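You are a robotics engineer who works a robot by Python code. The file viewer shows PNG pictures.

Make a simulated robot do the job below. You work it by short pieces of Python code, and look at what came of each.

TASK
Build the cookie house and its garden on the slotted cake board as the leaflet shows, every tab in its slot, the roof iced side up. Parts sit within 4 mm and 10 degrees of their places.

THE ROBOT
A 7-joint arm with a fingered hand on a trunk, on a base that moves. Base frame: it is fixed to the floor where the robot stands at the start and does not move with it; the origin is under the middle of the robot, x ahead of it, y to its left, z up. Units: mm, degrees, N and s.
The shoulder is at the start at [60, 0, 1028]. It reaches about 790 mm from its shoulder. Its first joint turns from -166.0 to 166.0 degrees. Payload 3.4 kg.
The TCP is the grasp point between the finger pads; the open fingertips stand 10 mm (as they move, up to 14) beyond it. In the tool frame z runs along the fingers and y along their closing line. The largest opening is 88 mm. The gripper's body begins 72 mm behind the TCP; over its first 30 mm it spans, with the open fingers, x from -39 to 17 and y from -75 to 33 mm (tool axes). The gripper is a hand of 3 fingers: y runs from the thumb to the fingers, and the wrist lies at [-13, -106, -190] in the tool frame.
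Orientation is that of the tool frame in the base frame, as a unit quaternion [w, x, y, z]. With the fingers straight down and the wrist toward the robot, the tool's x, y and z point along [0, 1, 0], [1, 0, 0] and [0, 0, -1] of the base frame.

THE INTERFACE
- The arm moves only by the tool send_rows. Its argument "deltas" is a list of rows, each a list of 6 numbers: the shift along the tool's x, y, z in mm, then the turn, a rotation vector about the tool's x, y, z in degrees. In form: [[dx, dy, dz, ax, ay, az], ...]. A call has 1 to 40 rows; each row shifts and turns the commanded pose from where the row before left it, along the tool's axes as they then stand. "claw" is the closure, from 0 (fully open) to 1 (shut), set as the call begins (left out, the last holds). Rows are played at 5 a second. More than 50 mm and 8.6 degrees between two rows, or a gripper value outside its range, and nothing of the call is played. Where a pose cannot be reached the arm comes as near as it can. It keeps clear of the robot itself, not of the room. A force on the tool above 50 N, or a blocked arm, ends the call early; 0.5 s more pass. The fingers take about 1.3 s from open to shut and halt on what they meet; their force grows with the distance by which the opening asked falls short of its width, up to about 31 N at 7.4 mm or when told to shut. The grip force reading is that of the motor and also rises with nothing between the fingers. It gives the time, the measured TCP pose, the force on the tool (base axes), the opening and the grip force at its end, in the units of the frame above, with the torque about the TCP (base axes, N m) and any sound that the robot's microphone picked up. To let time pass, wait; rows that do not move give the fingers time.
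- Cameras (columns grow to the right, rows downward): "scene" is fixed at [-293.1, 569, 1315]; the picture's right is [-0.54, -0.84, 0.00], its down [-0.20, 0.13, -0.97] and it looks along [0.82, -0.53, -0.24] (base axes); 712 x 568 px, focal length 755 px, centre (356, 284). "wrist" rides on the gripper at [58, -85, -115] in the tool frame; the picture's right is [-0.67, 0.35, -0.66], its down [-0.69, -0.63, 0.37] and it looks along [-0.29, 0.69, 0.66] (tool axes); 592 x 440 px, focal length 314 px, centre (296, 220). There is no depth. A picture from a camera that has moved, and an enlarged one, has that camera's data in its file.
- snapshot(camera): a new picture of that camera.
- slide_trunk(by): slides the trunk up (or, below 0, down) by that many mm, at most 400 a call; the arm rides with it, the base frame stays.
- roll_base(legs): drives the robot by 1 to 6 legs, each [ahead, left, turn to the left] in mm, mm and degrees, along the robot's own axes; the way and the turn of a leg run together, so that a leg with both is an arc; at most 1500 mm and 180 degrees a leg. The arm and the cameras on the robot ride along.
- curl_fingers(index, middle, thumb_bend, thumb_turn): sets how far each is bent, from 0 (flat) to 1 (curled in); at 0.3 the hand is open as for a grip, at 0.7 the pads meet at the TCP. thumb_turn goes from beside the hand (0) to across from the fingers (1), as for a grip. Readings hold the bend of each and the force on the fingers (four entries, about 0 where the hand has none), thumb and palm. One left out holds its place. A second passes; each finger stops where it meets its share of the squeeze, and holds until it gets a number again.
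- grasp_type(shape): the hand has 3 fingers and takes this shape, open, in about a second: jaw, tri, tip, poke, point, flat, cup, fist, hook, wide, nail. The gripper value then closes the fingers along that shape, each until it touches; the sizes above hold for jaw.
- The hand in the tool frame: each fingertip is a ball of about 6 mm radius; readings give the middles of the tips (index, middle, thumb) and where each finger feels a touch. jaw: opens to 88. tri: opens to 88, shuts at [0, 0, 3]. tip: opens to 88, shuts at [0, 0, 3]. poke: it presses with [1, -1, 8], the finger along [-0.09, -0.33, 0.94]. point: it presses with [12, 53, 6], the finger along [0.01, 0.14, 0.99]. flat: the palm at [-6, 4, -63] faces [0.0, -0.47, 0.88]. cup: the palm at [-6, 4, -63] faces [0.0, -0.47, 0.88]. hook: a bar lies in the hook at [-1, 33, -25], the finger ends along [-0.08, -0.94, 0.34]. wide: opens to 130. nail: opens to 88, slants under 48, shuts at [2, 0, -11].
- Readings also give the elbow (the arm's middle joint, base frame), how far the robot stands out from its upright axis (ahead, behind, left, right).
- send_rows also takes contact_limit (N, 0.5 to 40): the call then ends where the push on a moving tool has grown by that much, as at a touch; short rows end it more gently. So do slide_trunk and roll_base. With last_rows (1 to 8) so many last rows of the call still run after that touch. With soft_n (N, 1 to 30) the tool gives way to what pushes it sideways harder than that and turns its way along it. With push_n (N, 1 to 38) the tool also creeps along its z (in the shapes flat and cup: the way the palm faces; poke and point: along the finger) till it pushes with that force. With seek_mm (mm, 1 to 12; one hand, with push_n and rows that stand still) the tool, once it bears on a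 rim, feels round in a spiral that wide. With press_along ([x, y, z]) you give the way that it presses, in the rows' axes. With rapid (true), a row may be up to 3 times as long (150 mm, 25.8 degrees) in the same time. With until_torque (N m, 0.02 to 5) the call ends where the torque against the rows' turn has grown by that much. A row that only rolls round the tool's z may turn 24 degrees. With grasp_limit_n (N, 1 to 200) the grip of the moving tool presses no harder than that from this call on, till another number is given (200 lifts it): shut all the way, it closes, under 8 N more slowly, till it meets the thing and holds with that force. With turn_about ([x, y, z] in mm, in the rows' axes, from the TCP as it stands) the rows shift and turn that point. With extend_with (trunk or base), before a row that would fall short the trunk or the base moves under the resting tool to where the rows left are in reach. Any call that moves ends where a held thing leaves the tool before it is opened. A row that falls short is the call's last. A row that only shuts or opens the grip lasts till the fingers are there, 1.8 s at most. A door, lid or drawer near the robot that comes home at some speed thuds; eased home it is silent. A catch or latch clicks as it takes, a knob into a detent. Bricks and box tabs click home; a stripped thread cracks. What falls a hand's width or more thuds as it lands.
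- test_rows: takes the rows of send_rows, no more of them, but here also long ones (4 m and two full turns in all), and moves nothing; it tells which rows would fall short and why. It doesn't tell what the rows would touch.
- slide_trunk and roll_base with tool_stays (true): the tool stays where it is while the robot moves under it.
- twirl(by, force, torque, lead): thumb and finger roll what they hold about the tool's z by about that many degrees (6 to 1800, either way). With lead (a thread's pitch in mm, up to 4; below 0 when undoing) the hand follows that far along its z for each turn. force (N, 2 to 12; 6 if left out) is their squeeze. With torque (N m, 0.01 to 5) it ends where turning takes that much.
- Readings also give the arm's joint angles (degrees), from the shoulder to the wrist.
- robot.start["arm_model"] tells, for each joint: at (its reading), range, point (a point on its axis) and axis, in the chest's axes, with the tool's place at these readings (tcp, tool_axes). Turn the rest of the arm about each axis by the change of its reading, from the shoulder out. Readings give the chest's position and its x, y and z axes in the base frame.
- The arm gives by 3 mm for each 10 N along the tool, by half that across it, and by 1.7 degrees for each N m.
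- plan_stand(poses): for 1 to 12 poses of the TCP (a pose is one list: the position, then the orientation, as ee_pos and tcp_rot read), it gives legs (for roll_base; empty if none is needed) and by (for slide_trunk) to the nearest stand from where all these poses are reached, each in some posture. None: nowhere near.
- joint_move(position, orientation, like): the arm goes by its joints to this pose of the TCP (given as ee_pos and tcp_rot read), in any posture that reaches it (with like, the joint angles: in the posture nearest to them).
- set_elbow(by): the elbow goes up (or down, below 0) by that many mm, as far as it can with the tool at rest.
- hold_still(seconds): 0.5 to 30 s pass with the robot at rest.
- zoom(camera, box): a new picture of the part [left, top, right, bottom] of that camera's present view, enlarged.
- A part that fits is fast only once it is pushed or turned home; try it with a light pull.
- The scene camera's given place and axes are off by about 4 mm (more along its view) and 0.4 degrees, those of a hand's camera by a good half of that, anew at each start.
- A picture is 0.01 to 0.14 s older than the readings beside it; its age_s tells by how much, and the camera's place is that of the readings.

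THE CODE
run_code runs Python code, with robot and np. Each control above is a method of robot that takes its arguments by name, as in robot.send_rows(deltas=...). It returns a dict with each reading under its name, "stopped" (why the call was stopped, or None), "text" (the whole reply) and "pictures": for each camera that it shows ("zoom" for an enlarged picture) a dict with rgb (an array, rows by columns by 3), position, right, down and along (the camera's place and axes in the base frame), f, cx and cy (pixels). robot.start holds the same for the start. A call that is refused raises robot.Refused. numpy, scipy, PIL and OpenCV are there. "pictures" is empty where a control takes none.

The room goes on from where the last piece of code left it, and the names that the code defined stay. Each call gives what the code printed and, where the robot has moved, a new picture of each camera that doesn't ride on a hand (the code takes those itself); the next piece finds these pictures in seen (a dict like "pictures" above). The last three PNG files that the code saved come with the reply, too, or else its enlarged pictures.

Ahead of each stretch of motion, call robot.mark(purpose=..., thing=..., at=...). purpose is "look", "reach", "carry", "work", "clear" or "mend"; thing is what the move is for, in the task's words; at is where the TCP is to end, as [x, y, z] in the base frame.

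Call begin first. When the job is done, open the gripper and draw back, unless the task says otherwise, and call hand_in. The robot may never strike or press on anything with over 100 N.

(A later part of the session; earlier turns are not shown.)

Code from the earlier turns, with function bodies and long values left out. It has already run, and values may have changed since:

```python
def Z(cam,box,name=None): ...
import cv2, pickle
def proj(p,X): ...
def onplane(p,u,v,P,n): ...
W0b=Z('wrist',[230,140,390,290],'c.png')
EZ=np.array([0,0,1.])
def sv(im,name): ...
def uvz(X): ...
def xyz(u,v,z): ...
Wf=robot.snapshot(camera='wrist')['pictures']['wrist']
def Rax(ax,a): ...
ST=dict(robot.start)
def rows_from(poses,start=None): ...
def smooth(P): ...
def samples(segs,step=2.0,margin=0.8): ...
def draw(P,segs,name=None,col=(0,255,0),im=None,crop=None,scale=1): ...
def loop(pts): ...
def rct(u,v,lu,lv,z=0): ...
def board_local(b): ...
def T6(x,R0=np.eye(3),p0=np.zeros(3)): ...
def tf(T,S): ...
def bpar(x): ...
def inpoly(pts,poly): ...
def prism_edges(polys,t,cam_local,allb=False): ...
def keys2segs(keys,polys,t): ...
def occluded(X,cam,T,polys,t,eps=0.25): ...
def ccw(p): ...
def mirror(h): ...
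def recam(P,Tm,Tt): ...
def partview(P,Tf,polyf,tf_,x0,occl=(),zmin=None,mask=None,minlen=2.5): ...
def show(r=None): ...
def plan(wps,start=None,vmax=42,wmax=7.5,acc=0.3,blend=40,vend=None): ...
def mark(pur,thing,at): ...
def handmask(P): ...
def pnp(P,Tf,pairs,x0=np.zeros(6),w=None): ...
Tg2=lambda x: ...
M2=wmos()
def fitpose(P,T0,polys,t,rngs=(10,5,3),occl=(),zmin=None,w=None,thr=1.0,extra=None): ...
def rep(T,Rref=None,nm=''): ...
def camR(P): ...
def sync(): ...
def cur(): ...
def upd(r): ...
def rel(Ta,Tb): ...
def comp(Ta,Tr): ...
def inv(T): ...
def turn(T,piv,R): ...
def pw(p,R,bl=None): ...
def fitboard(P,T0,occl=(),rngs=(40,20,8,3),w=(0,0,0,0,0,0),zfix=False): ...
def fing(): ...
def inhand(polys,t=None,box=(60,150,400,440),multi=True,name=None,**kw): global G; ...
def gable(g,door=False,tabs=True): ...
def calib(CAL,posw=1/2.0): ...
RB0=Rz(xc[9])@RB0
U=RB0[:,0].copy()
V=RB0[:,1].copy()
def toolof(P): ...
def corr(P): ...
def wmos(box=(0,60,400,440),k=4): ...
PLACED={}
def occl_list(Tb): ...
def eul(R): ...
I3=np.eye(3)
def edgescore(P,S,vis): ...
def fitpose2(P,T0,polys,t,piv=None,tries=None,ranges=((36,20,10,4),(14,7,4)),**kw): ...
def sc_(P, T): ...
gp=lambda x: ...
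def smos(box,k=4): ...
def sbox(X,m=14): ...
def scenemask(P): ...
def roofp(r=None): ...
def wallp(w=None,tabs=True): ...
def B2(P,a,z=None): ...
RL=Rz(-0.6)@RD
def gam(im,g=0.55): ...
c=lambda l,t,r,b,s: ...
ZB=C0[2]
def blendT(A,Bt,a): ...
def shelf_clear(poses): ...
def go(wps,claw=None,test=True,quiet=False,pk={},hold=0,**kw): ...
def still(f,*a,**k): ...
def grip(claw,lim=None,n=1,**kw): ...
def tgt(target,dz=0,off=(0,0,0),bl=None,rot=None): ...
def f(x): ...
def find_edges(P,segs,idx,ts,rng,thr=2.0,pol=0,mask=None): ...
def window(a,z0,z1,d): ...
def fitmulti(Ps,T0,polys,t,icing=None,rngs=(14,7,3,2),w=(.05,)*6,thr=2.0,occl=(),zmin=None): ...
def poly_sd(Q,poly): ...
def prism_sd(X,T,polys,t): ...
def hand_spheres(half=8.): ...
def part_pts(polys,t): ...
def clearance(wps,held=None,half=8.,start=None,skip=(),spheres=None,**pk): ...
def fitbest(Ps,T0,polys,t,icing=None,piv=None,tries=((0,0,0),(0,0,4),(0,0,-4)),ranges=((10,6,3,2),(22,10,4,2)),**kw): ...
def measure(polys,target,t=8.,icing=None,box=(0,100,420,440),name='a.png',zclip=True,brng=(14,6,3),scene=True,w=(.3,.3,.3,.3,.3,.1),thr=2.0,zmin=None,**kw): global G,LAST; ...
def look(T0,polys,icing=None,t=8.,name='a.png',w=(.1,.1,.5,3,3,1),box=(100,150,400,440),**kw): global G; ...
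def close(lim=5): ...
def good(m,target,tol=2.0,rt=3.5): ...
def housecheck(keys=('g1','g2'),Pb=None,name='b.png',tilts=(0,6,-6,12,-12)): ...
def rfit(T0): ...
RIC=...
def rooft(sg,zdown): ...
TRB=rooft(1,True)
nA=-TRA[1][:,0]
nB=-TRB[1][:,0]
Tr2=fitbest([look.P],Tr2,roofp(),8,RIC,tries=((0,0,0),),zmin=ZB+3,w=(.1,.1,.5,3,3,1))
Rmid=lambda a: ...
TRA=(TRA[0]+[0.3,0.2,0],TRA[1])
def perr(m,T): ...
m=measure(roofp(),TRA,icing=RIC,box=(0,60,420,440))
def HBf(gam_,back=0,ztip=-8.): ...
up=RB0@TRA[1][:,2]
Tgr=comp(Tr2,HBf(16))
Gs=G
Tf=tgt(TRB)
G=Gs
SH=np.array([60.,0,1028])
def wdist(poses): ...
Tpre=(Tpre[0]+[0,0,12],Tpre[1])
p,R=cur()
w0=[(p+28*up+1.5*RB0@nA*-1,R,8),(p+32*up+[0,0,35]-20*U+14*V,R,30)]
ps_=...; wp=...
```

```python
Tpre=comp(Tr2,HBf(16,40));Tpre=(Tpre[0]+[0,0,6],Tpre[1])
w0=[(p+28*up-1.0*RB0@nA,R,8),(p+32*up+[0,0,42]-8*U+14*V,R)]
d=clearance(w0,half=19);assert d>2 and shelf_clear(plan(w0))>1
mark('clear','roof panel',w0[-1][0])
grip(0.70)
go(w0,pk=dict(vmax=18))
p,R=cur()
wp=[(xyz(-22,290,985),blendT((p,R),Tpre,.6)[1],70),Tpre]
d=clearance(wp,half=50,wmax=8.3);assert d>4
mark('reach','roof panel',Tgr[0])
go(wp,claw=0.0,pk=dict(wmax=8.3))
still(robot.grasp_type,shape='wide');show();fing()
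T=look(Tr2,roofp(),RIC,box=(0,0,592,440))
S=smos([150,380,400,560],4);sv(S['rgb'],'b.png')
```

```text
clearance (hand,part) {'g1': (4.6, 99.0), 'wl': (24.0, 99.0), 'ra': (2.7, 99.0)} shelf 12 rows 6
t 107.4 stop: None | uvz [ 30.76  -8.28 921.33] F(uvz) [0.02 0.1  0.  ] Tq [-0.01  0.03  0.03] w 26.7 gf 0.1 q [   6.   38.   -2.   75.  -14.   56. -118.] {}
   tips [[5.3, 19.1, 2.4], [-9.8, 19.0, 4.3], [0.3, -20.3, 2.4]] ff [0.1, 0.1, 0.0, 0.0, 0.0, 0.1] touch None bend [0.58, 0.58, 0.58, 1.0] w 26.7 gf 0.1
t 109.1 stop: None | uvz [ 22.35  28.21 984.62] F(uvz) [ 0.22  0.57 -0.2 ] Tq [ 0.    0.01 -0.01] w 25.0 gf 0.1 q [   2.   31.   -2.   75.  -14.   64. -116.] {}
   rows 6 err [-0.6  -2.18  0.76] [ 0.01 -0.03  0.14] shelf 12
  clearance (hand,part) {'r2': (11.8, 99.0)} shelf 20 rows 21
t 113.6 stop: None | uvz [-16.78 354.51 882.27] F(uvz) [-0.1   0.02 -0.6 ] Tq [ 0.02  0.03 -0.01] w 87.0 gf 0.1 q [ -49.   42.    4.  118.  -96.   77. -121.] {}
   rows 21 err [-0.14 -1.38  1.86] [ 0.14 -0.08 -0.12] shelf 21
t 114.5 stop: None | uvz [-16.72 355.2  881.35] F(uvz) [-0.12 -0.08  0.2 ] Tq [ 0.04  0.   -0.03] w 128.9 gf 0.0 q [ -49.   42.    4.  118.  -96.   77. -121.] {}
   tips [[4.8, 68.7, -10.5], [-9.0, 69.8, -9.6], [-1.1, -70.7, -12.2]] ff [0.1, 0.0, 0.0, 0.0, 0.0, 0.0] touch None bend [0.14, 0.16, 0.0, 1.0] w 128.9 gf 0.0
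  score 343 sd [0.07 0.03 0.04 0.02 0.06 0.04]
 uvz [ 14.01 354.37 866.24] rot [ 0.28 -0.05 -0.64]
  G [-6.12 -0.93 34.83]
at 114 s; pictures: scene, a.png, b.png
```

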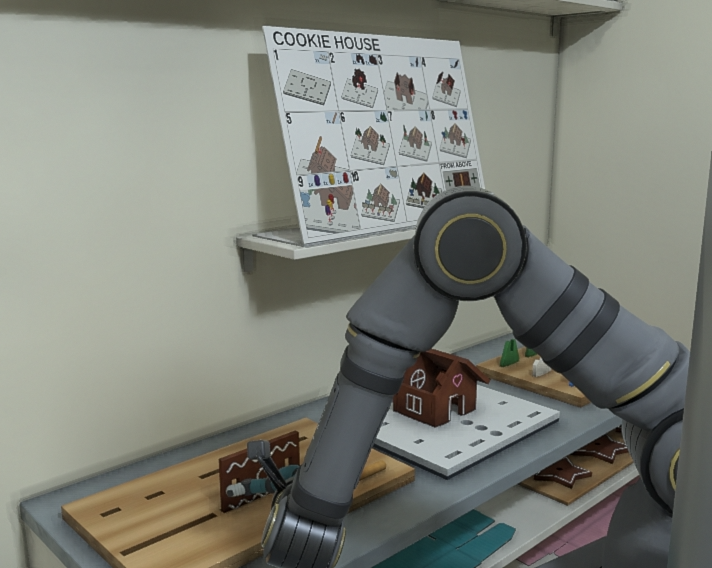

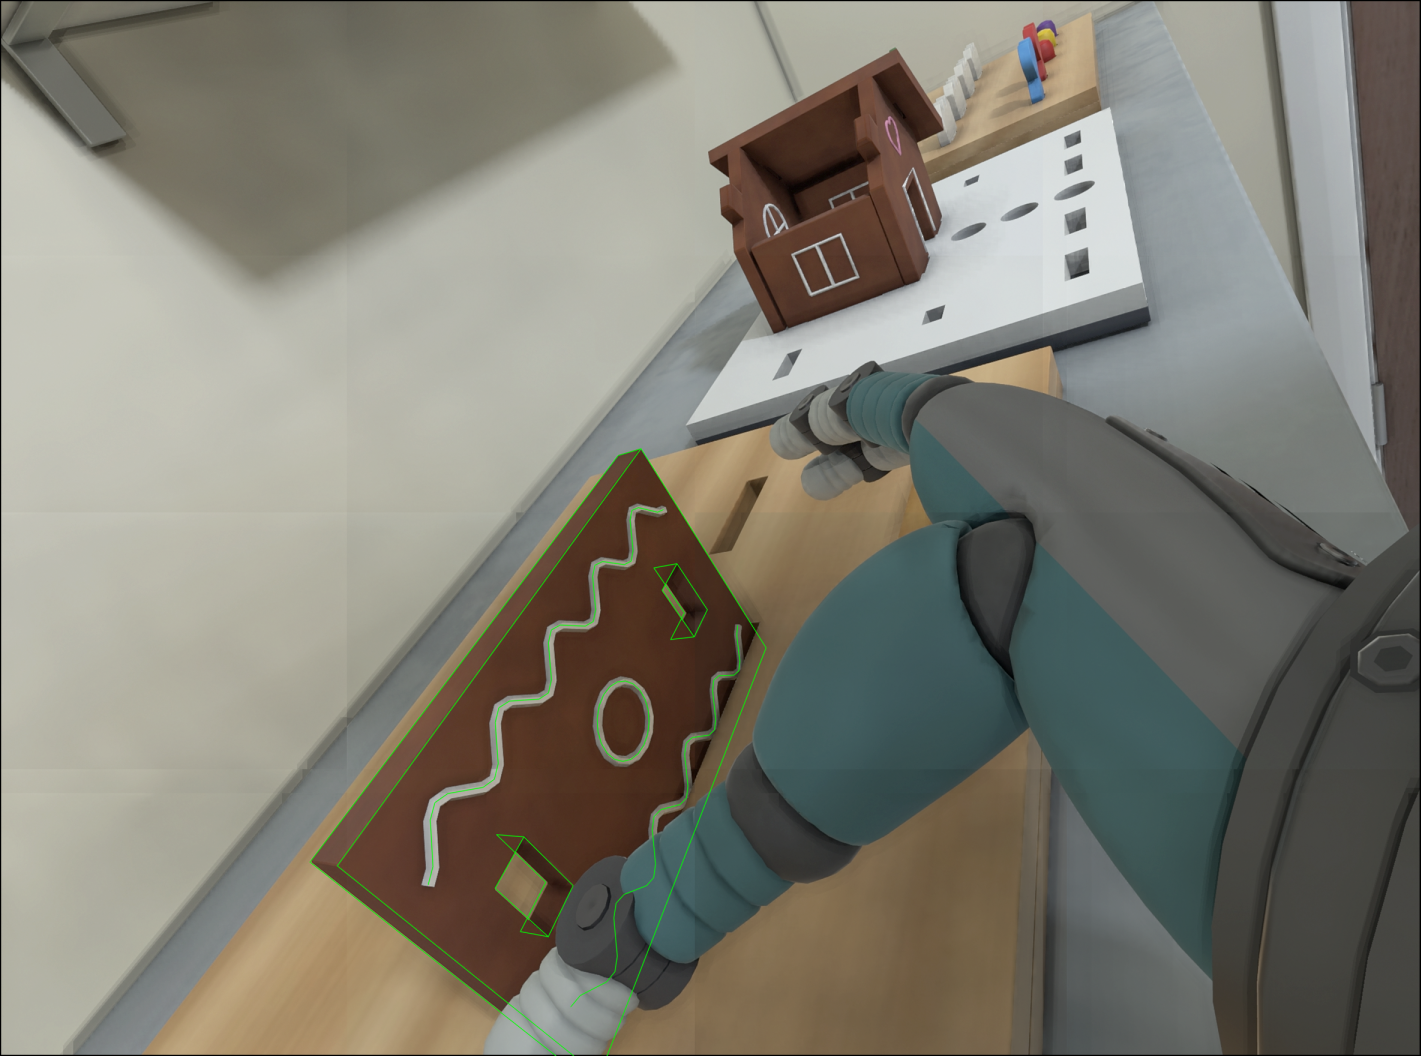

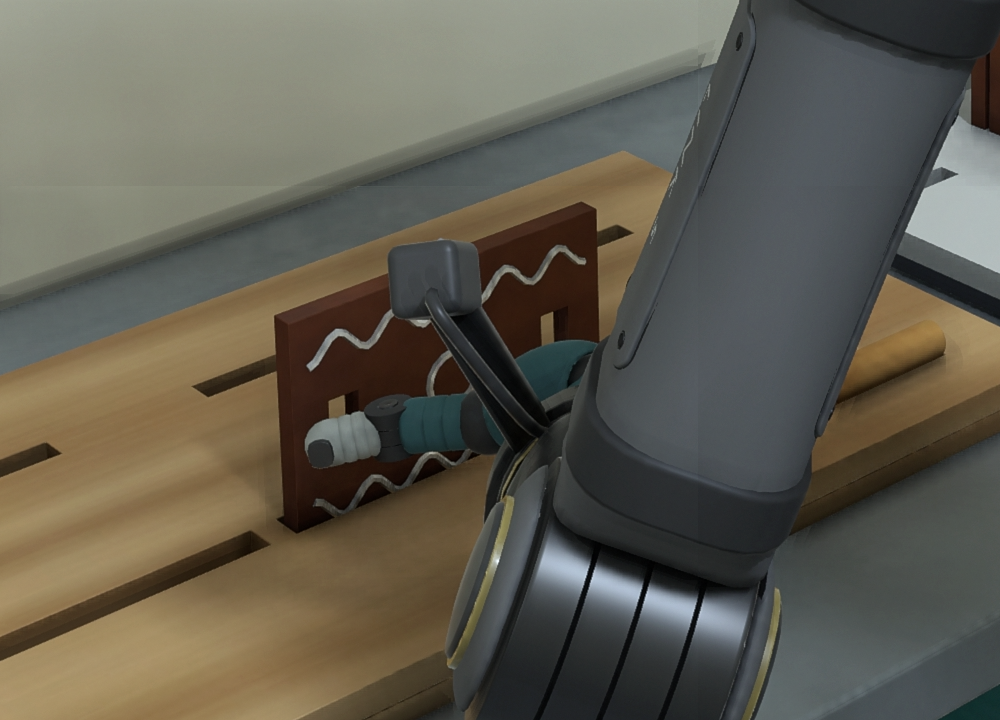

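```python
P=look.P;Tt=toolof(P)
def tp(u,v,x): return rel(Tt,(onplane(P,u/0.6,v/0.6,Tt[0]+Tt[1][:,0]*x,Tt[1][:,0]),I3))[0]
print('thumb IP cap',tp(592,907,8),'IP mid',tp(628,930,0),'MCP',tp(793,815,0),'pad mid',tp(560,1000,0))
print('index tip',tp(790,440,5),'DIP cap',tp(803,408,12),'PIP cap',tp(853,378,13),'MCP',tp(935,415,5))
for t in ST['fingertips']: print(proj(P,Tt[0]+Tt[1]@t)*0.6)
Z('wrist',[300,130,420,220],'a.png');Z('wrist',[180,320,330,440],'b.png');
P=M2;Tt=toolof(P)
def tp2(u,v,x): return rel(Tt,(onplane(P,u+400,v+400,Tt[0]+Tt[1][:,0]*x,Tt[1][:,0]),I3))[0]
print('34mm: thumb IP cap',tp2(648,635,8),'MCP',tp2(880,650,0),'index tip',tp2(752,320,5),'DIP cap',tp2(790,220,12),'PIP',tp2(903,127,13))
```

```text
thumb IP cap [  8.   -55.43 -20.45] IP mid [  0.   -54.11 -17.93] MCP [ -0.   -39.92 -43.64] pad mid [  0.   -63.46  -8.88]
index tip [ 5.   71.85 -5.77] DIP cap [ 12.    66.81 -18.17] PIP cap [ 13.    62.25 -35.79] MCP [  5.    40.05 -55.4 ]
[800.65 439.04]
[832.7  476.16]
[ 552.48 1066.23]
34mm: thumb IP cap [  8.   -31.17 -12.94] MCP [ -0.   -31.6  -36.83] index tip [ 5.   25.97  7.21] DIP cap [12.   33.68 -3.79] PIP [ 13.    39.65 -23.49]
at 114 s; pictures: a.png, b.png
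```

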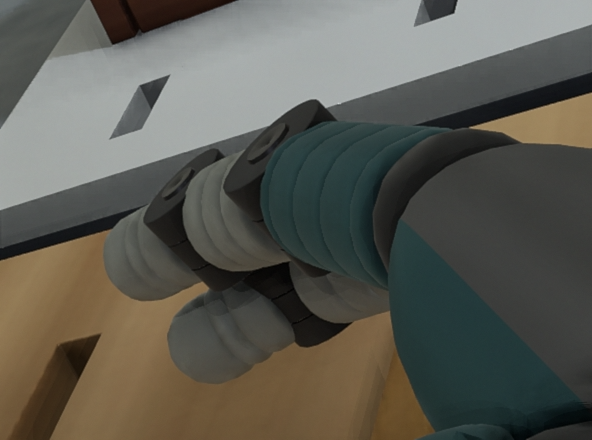

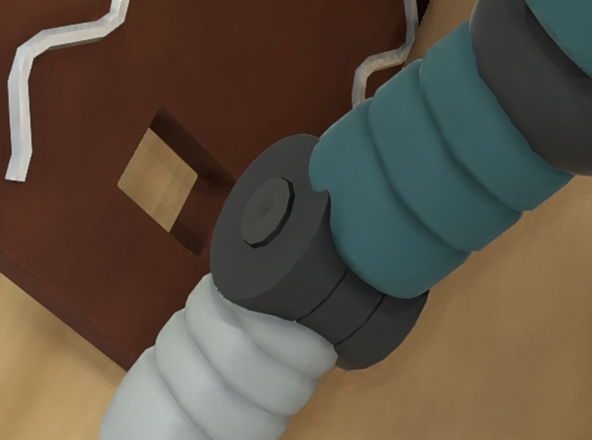

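```python
still(robot.curl_fingers,index=0.08,middle=0.08,thumb_bend=0.24);fing()
P=wmos((150,110,450,440),4);Tt=toolof(P);im=gam(P['rgb'].astype(float),0.7)
for t in ST['fingertips']:
    X=Tt[0]+Tt[1]@np.array(t);c=proj(P,X);z=(X-P['position'])@P['along'];cv2.circle(im,(int(c[0]),int(c[1])),int(6*P['f']/z),(255,0,0),1)
sv(im,'a.png')
```

```text
tips [[8.7, 69.2, -10.0], [-9.1, 66.9, -4.1], [-6.5, -53.1, 0.1]] ff [0.0, 0.1, 0.0, 0.1, 0.0, 0.0] touch None bend [0.13, 0.19, 0.14, 1.0] w 109.5 gf 0.2
at 116 s; pictures: scene, a.png
```

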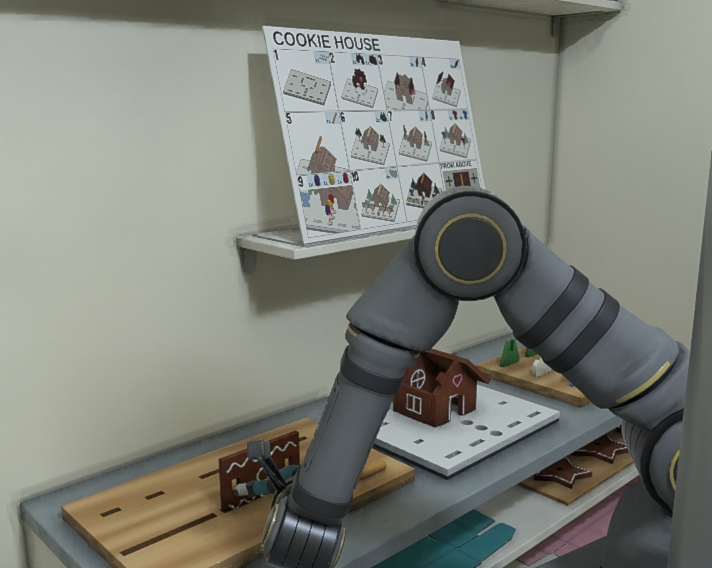

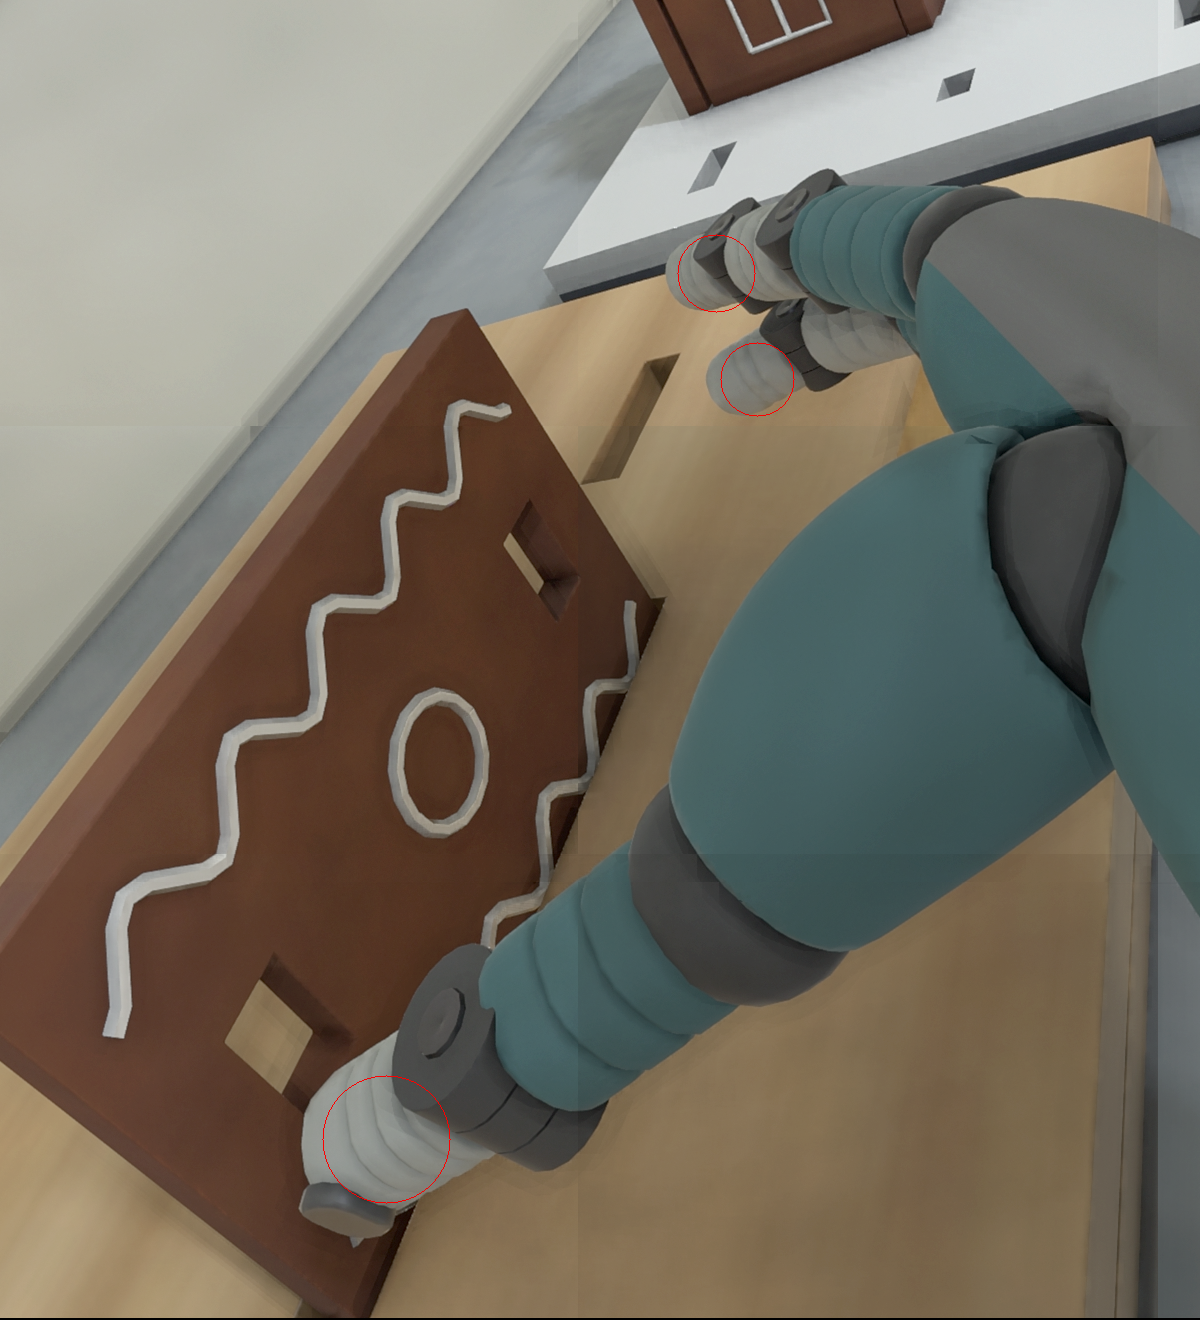

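```python
def tp(u,v,x): return rel(Tt,(onplane(P,u,v,Tt[0]+Tt[1][:,0]*x,Tt[1][:,0]),I3))[0]
for x in(0,2,4): print('thumb IP cap',tp(443,1022,x))
print('thumb tip',tp(372,1140,-6.5),'MCP',tp(735,895,-6))
print('index tip',tp(707,272,8.7),'DIP cap',tp(722,222,15),'PIP cap',tp(793,205,16))
S=smos([215,435,305,510],6);sv(gam(S['rgb'].astype(float),.7),'b.png')
P0=corr(dict(W0b));Tt0=toolof(P0)
Pq=corr(dict(Wf));Tq=toolof(Pq)
sv(cv2.resize(Wf['rgb'][280:420,190:340],None,fx=5,fy=5,interpolation=cv2.INTER_CUBIC),'a.png')
for x in (6,8): print('88: cap',rel(Tq,(onplane(Pq,244,350,Tq[0]+Tq[1][:,0]*x,Tq[1][:,0]),I3))[0])
```

```text
thumb IP cap [ -0.   -46.09 -11.6 ]
thumb IP cap [  2.   -47.48 -15.02]
thumb IP cap [  4.   -48.88 -18.43]
thumb tip [ -6.5  -53.1    2.66] MCP [ -6.   -33.   -37.39]
index tip [ 8.7  72.22 -6.81] DIP cap [ 15.    69.06 -16.69] PIP cap [ 16.    53.81 -35.73]
88: cap [  6.   -43.13  -6.  ]
88: cap [  8.   -44.79 -10.  ]
at 116 s; pictures: b.png, a.png
```

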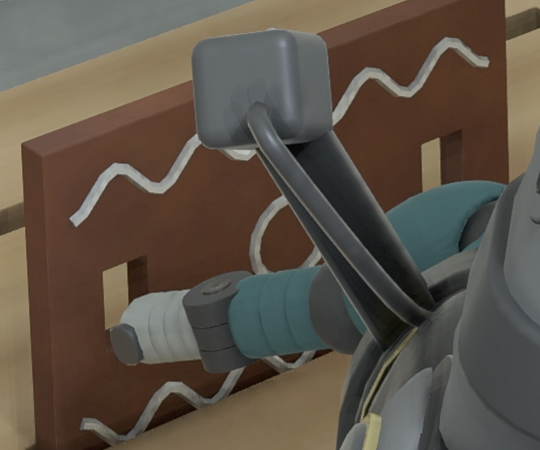

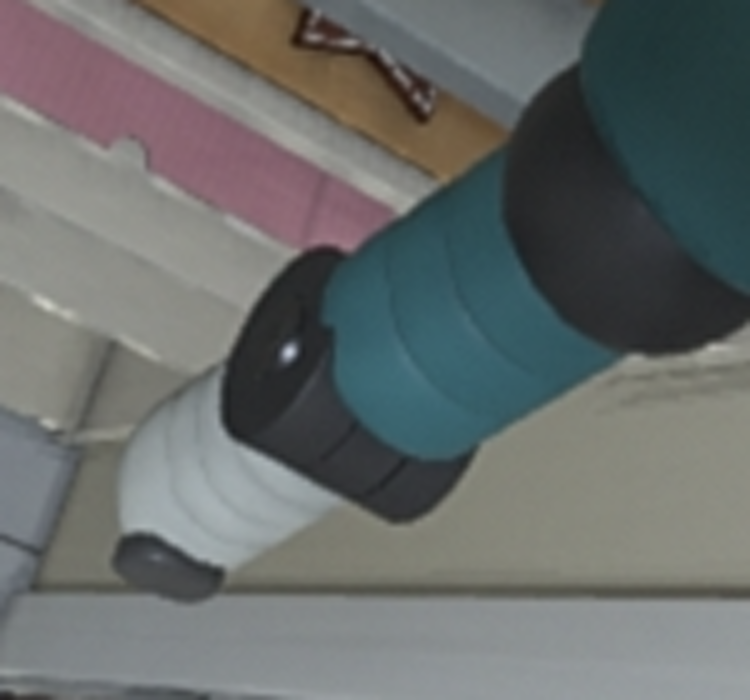

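```python
still(robot.curl_fingers,index=0.02,middle=0.01,thumb_bend=0.17);fing()
P=wmos((100,110,450,440),4);Tt=toolof(P);im=gam(P['rgb'].astype(float),0.7)
for t in ST['fingertips']:
    X=Tt[0]+Tt[1]@np.array(t);c=proj(P,X);z=(X-P['position'])@P['along'];cv2.circle(im,(int(c[0]),int(c[1])),int(6*P['f']/z),(255,0,0),1)
sv(im[::2,::2],'a.png')
```

```text
tips [[9.2, 78.8, -18.6], [-9.8, 75.7, -7.1], [-12.1, -56.5, -3.2]] ff [0.1, 0.0, 0.0, 0.1, 0.0, 0.0] touch None bend [0.03, 0.12, 0.27, 1.0] w 123.1 gf 0.1
at 117 s; pictures: scene, a.png
```

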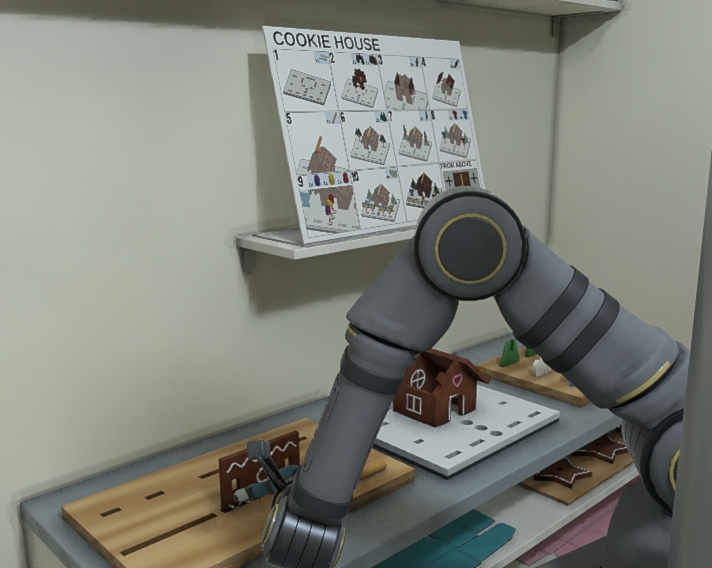

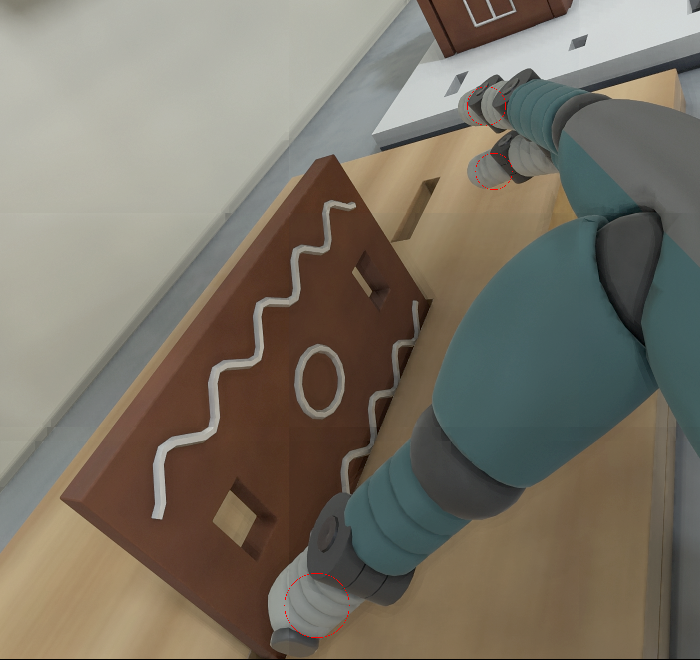

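```python
th_=np.array([-7,-53.5,-.5]);ix=np.array([9,72,-12.5]);md=np.array([-9.3,70,-5.]);fm=(ix+md)/2
Yp=-(fm-th_)/np.linalg.norm(fm-th_);Zp=ix-md;Zp-=Yp*(Zp@Yp);Zp/=np.linalg.norm(Zp);Xp=np.cross(Yp,Zp)
GB=((fm+th_)/2-1.0*Xp,np.array([Xp,Yp,Zp]).T);print(GB)
HB=inv(GB)
for t in ST['fingertips']: print('open tip in panel frame',tf(HB,np.array(t)))
Tr2w=look(Tr2,roofp(),RIC,box=(0,60,420,440),name=None)
Tgr=comp(Tr2w,HB);Xw=Tr2w[1][:,0]
print(uvz(Tgr[0]),'wrist',uvz(Tgr[0]+Tgr[1]@[-13,-106,-190]))
mark('reach','roof panel',Tgr[0])
go([(Tgr[0]-12*Xw,Tgr[1])],pk=dict(vmax=12,wmax=4))
T=look(Tr2w,roofp(),RIC,box=(0,60,420,440))
for t in ST['fingertips']: print('open tip in panel frame',tf(inv(G),np.array(t)))
```

```text
(array([-3.95,  8.71, -5.55]), array([[ 0.38, -0.05,  0.93],
       [ 0.04, -1.  , -0.08],
       [ 0.93,  0.07, -0.37]]))
open tip in panel frame [ -4.3  -71.41  11.72]
open tip in panel frame [ -0.9  -66.53  -9.9 ]
open tip in panel frame [-3.54 65.57 -3.49]
  score 359 sd [0.06 0.01 0.04 0.02 0.05 0.04]
 uvz [ 12.25 356.48 867.24] rot [ 0.23 -0.26 -0.65]
  G [-5.67 -3.03 32.83]
[ 18.61 365.23 869.55] wrist [-165.77  460.83  935.67]
t 118.8 stop: None | uvz [  6.04 365.08 868.92] F(uvz) [ 0.51 -0.51 -0.5 ] Tq [ 0.03  0.03 -0.02] w 123.4 gf 0.1 q [ -46.   41.    5.  114.  -96.   69. -126.] {}
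   rows 5 err [-0.57 -0.28 -0.58] [-0.26 -0.08 -0.2 ] shelf 246
  score 335 sd [0.06 0.04 0.05 0.03 0.05 0.04]
 uvz [ 13.76 355.12 865.94] rot [ 0.15 -0.28 -0.54]
  G [1.57 9.81 7.97]
open tip in panel frame [-19.33 -70.77  11.88]
open tip in panel frame [-19.24 -74.58  -7.39]
open tip in panel frame [-17.82  66.17  -3.68]
at 119 s; pictures: scene, a.png
```

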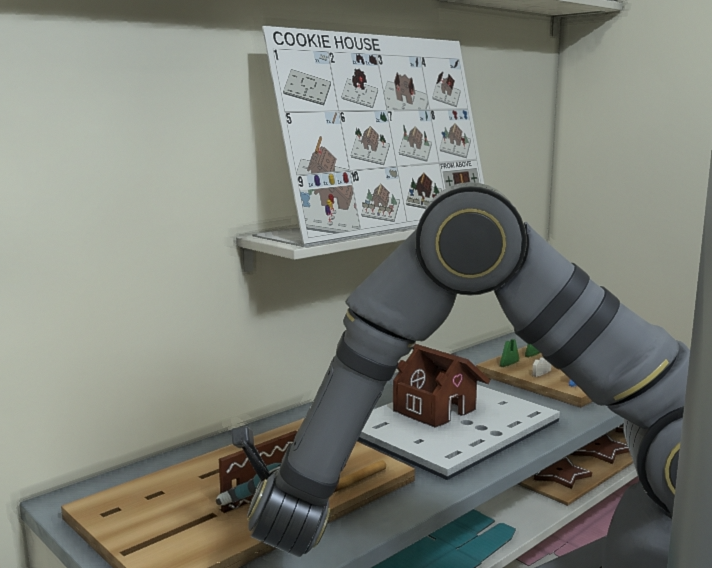

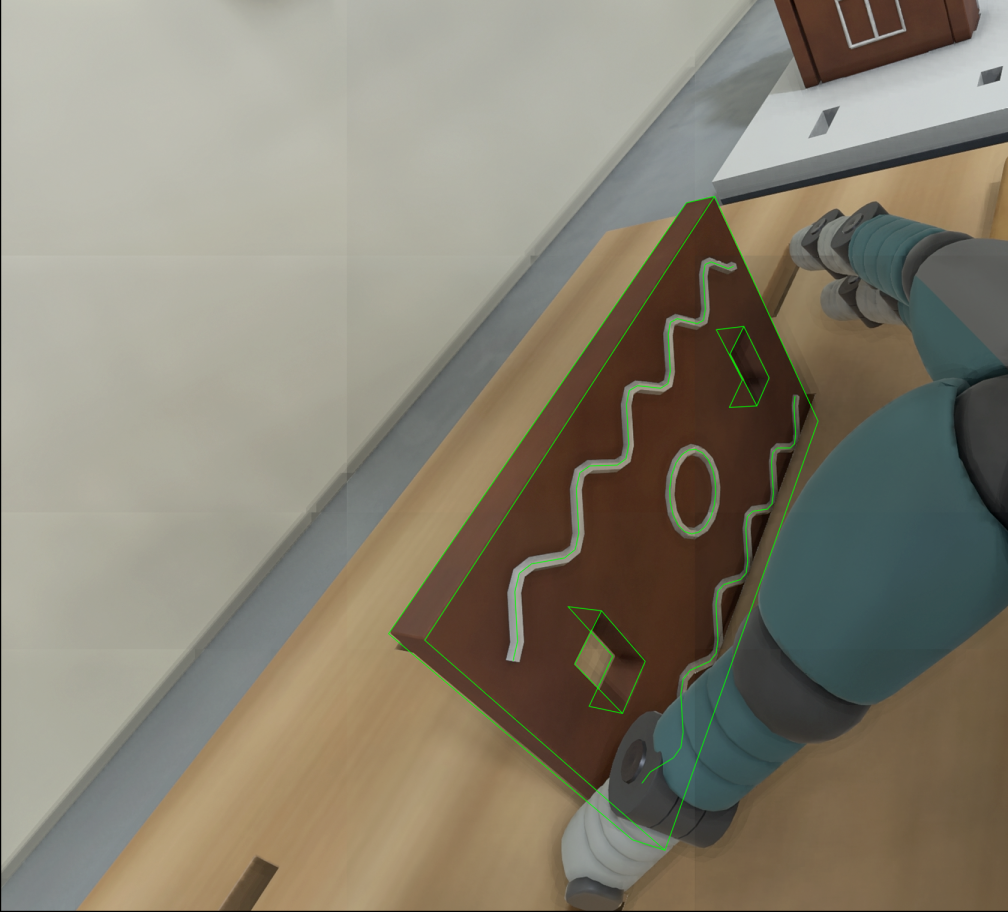

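```python
fing()
Tgr=comp(T,HB);Tgr=comp(look.P['tcp'],rel(toolof(look.P),Tgr))
go([(Tgr[0]+0.5*V,Tgr[1])],pk=dict(vmax=5,wmax=3),contact_limit=2);fing()
T=look(T,roofp(),RIC,box=(0,60,420,440),w=(.1,.1,.1,1,.3,1))
for t in ST['fingertips']: print('open tip in panel frame',tf(inv(G),np.array(t)))
```

```text
tips [[9.2, 78.8, -18.6], [-8.4, 84.0, -11.6], [-12.1, -56.5, -3.2]] ff [0.0, 0.0, 0.1, 0.0, 0.0, 0.0] touch None bend [0.03, 0.04, 0.27, 1.0] w 123.4 gf 0.1
t 120.2 stop: None | uvz [ 19.38 363.32 868.58] F(uvz) [-0.04 -0.2   0.2 ] Tq [-0.02 -0.02 -0.01] w 123.5 gf 0.2 q [ -45.   42.    4.  112.  -98.   67. -127.] {}
   rows 5 err [-1.59 -1.76 -0.78] [ 0.27 -0.14 -0.05] shelf 239
   tips [[9.2, 78.8, -18.6], [-9.2, 88.1, -15.2], [-12.1, -56.5, -3.2]] ff [0.1, 0.0, 0.0, 0.0, 0.1, 0.0] touch None bend [0.03, 0.02, 0.26, 1.0] w 123.5 gf 0.2
  score 317 sd [0.06 0.02 0.04 0.03 0.05 0.04]
 uvz [ 16.09 355.24 864.79] rot [ 0.14  2.46 -0.69]
  G [-3.1   8.36 -2.54]
open tip in panel frame [ -7.67 -72.04  11.09]
open tip in panel frame [-10.07 -79.93  -8.11]
open tip in panel frame [-6.74 65.07 -3.  ]
at 120 s; pictures: scene, a.png
```

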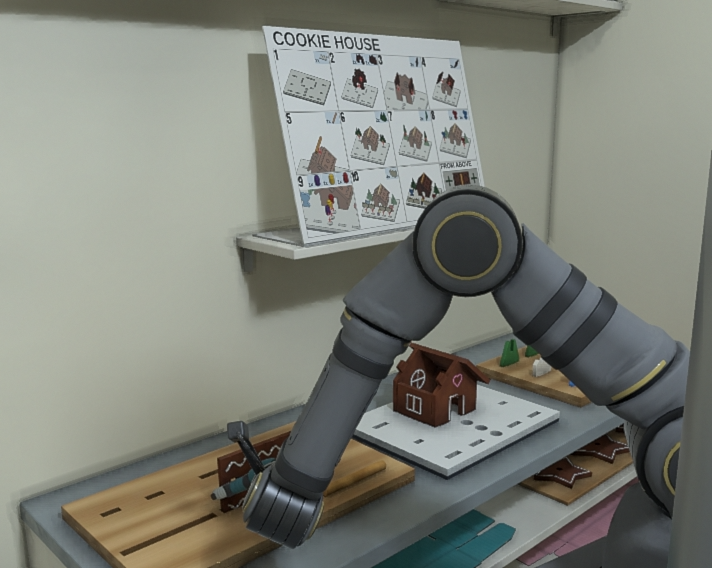

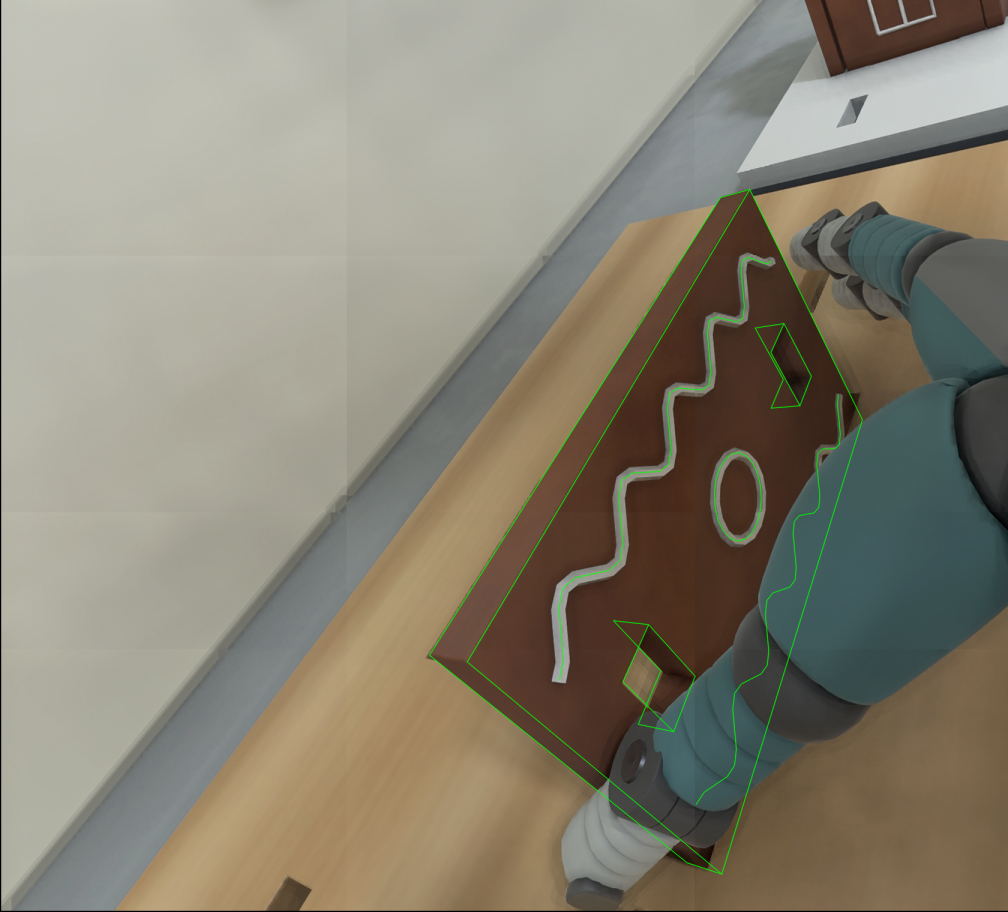

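```python
p,R=cur()
go([(p+3*V+0.5*U,R,1),(p+3*V+2.5*U,R)],pk=dict(vmax=2.5,wmax=3),contact_limit=2,grasp_limit_n=9);fing()
T=look(T,roofp(),RIC,box=(0,60,420,440),w=(.1,.1,.1,1,.3,1),name=None)
for t in ST['fingertips']: print('open tip in panel frame',tf(inv(G),np.array(t)))
```

```text
t 121.4 stop: None | uvz [ 23.48 367.65 870.06] F(uvz) [ 0.41 -0.49  0.3 ] Tq [ 0.01 -0.01  0.01] w 123.8 gf 0.2 q [ -45.   42.    4.  111.  -97.   67. -128.] {}
   rows 4 err [0.65 0.28 1.01] [ 0.03 -0.1  -0.05] shelf 239
   tips [[9.2, 78.8, -18.6], [-9.2, 88.1, -15.2], [-12.1, -56.5, -3.2]] ff [0.0, 0.0, 0.0, 0.0, 0.0, 0.0] touch None bend [0.03, 0.02, 0.26, 1.0] w 123.8 gf 0.2
  score 286 sd [0.08 0.06 0.06 0.03 0.06 0.04]
 uvz [ 15.66 354.49 866.74] rot [ 0.14  0.57 -0.6 ]
  G [-4.37 12.28 -6.28]
open tip in panel frame [ -3.62 -67.9   11.71]
open tip in panel frame [ -6.65 -75.85  -7.38]
open tip in panel frame [-3.   69.16 -2.8 ]
at 122 s; pictures: scene, 868_zoom.png, 869_zoom.png, 870_zoom.png
```

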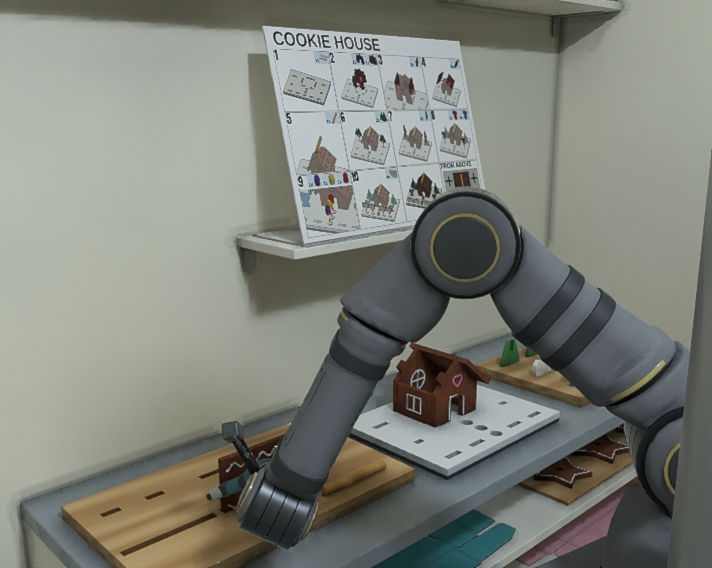

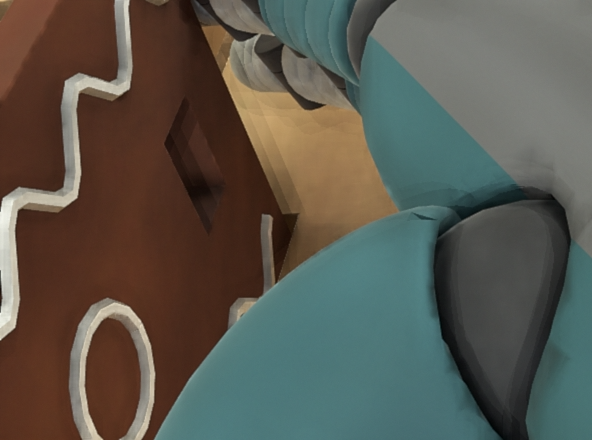

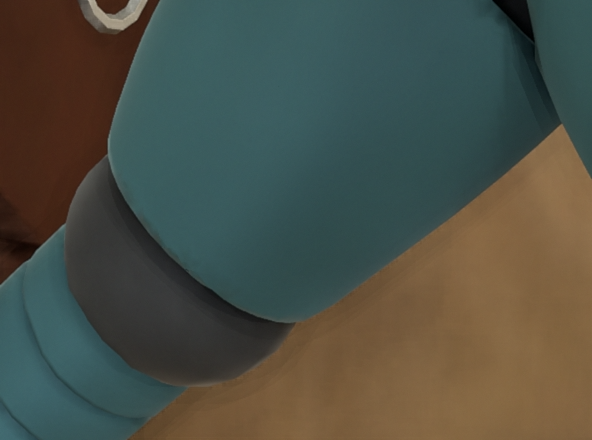

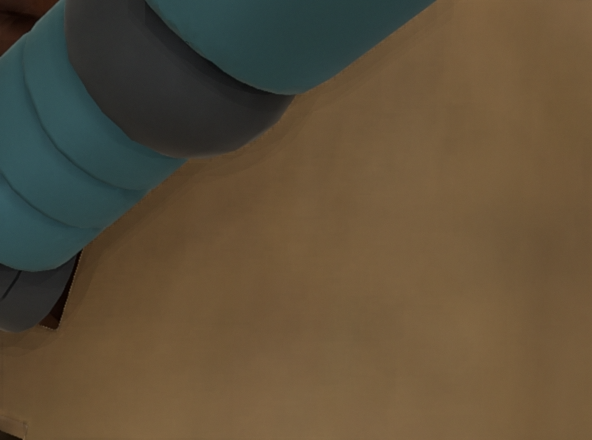

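```python
still(robot.curl_fingers,index=0.2,middle=0.2,thumb_bend=0.34);show();fing()
still(robot.hold_still,seconds=0.8);show();fing()
T=look(T,roofp(),RIC,box=(0,60,420,440),w=(.1,.1,.1,1,.3,1))
for t in ST['fingertips']: print('tip in panel frame',tf(inv(G),np.array(t)))
for t in ST.get('touch',[]): print('touch',tf(inv(G),np.array(t)))
```

```text
t 122.9 stop: None | uvz [ 22.99 367.39 869.49] F(uvz) [-1.17 -3.34  0.6 ] Tq [-0.08 -0.   -0.03] w 109.1 gf 2.1 q [ -45.   42.    4.  111.  -97.   67. -128.] {}
   tips [[6.6, 72.2, -12.0], [-9.0, 75.8, -5.0], [-9.4, -50.0, 0.5]] ff [0.0, 3.3, 0.0, 0.0, 0.2, 0.0] touch [None, [-9.4, 71.0, -5.1], None] bend [0.1, 0.12, 0.32, 1.0] w 109.1 gf 2.1
t 123.7 stop: None | uvz [ 22.75 367.17 869.59] F(uvz) [-2.76 -2.61  1.7 ] Tq [-0.13 -0.02 -0.16] w 106.5 gf 2.9 q [ -45.   42.    4.  111.  -97.   68. -128.] {}
   tips [[7.2, 68.9, -8.3], [-9.0, 74.2, -4.0], [-9.4, -51.1, -0.5]] ff [2.7, 2.6, 0.0, 0.1, 0.0, 0.0] touch [[7.1, 68.9, -4.0], [-8.7, 69.9, -3.1], None] bend [0.12, 0.12, 0.21, 1.0] w 106.5 gf 2.9
  score 30 sd [0.79 0.38 0.49 0.33 0.3  0.47]
 uvz [ 16.13 354.06 866.06] rot [ 0.7   1.24 -0.18]
  G [-4.25 11.09 -3.12]
tip in panel frame [  0.91 -58.52   8.63]
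tip in panel frame [ -0.55 -62.73  -8.38]
tip in panel frame [-1.25 62.43 -1.56]
touch [  4.9  -58.29   7.04]
touch [  0.27 -58.41  -8.12]
Traceback (most recent call last):
  File "code86", line 5, in <module>
    for t in ST.get('touch',[]): print('touch',tf(inv(G),np.array(t)))
                                               ~~^^^^^^^^^^^^^^^^^^^^
  File "code13", line 105, in tf
    def tf(T,S): return np.asarray(S)@T[1].T+T[0]
                        ~~~~~~~~~~~~~^~~~~~~
ValueError: matmul: Input operand 0 does not have enough dimensions (has 0, gufunc core with signature (n?,k),(k,m?)->(n?,m?) requires 1)
at 124 s; pictures: scene, a.png
```

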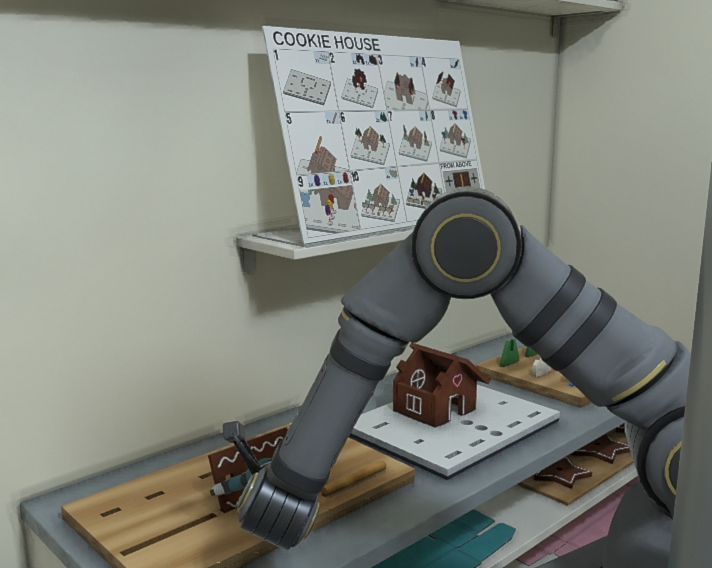

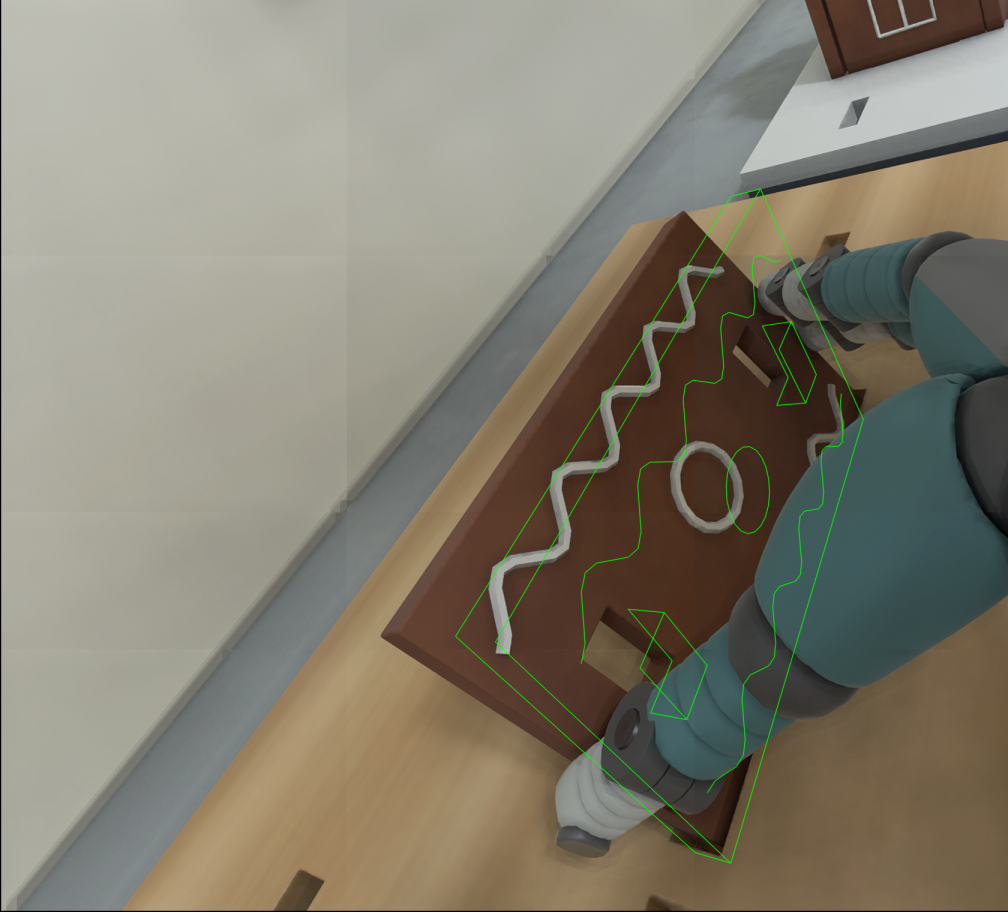

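```python
P=look.P;piv=Tr2[0]-29*EZ
best=fitbest([P],turn(Tr2,piv,Rax(V,15)),roofp(),8,RIC,piv=piv,tries=((0,0,0),(0,3,0),(0,-3,0)),zmin=ZB+4,w=(.1,.1,.1,.3,.1,.3));rep(best);T=best;G=rel(toolof(P),T)
sv(cv2.resize(draw(P,fitmulti.segs[0],im=gam(P['rgb'].astype(float),0.75)),None,fx=.6,fy=.6,interpolation=cv2.INTER_AREA),'a.png')
def tipsin():
    for t in ST['fingertips']: print('  tip in part frame',tf(inv(G),np.array(t)))
    for t in ST.get('touch') or []:
        if t: print('  touch',tf(inv(G),np.array(t)))
tipsin()
Z('wrist',[300,150,390,220],'b.png');
```

```text
score 135 sd [0.12 0.04 0.08 0.05 0.18 0.08]
 uvz [ 25.58 353.15 863.1 ] rot [-0.26 19.11 -1.49]
  tip in part frame [-10.11 -58.     7.44]
  tip in part frame [ -6.16 -61.89  -9.25]
  tip in part frame [-12.32  63.06  -1.36]
  touch [ -5.83 -57.65   7.16]
  touch [ -5.58 -57.56  -8.69]
at 124 s; pictures: a.png, b.png
```

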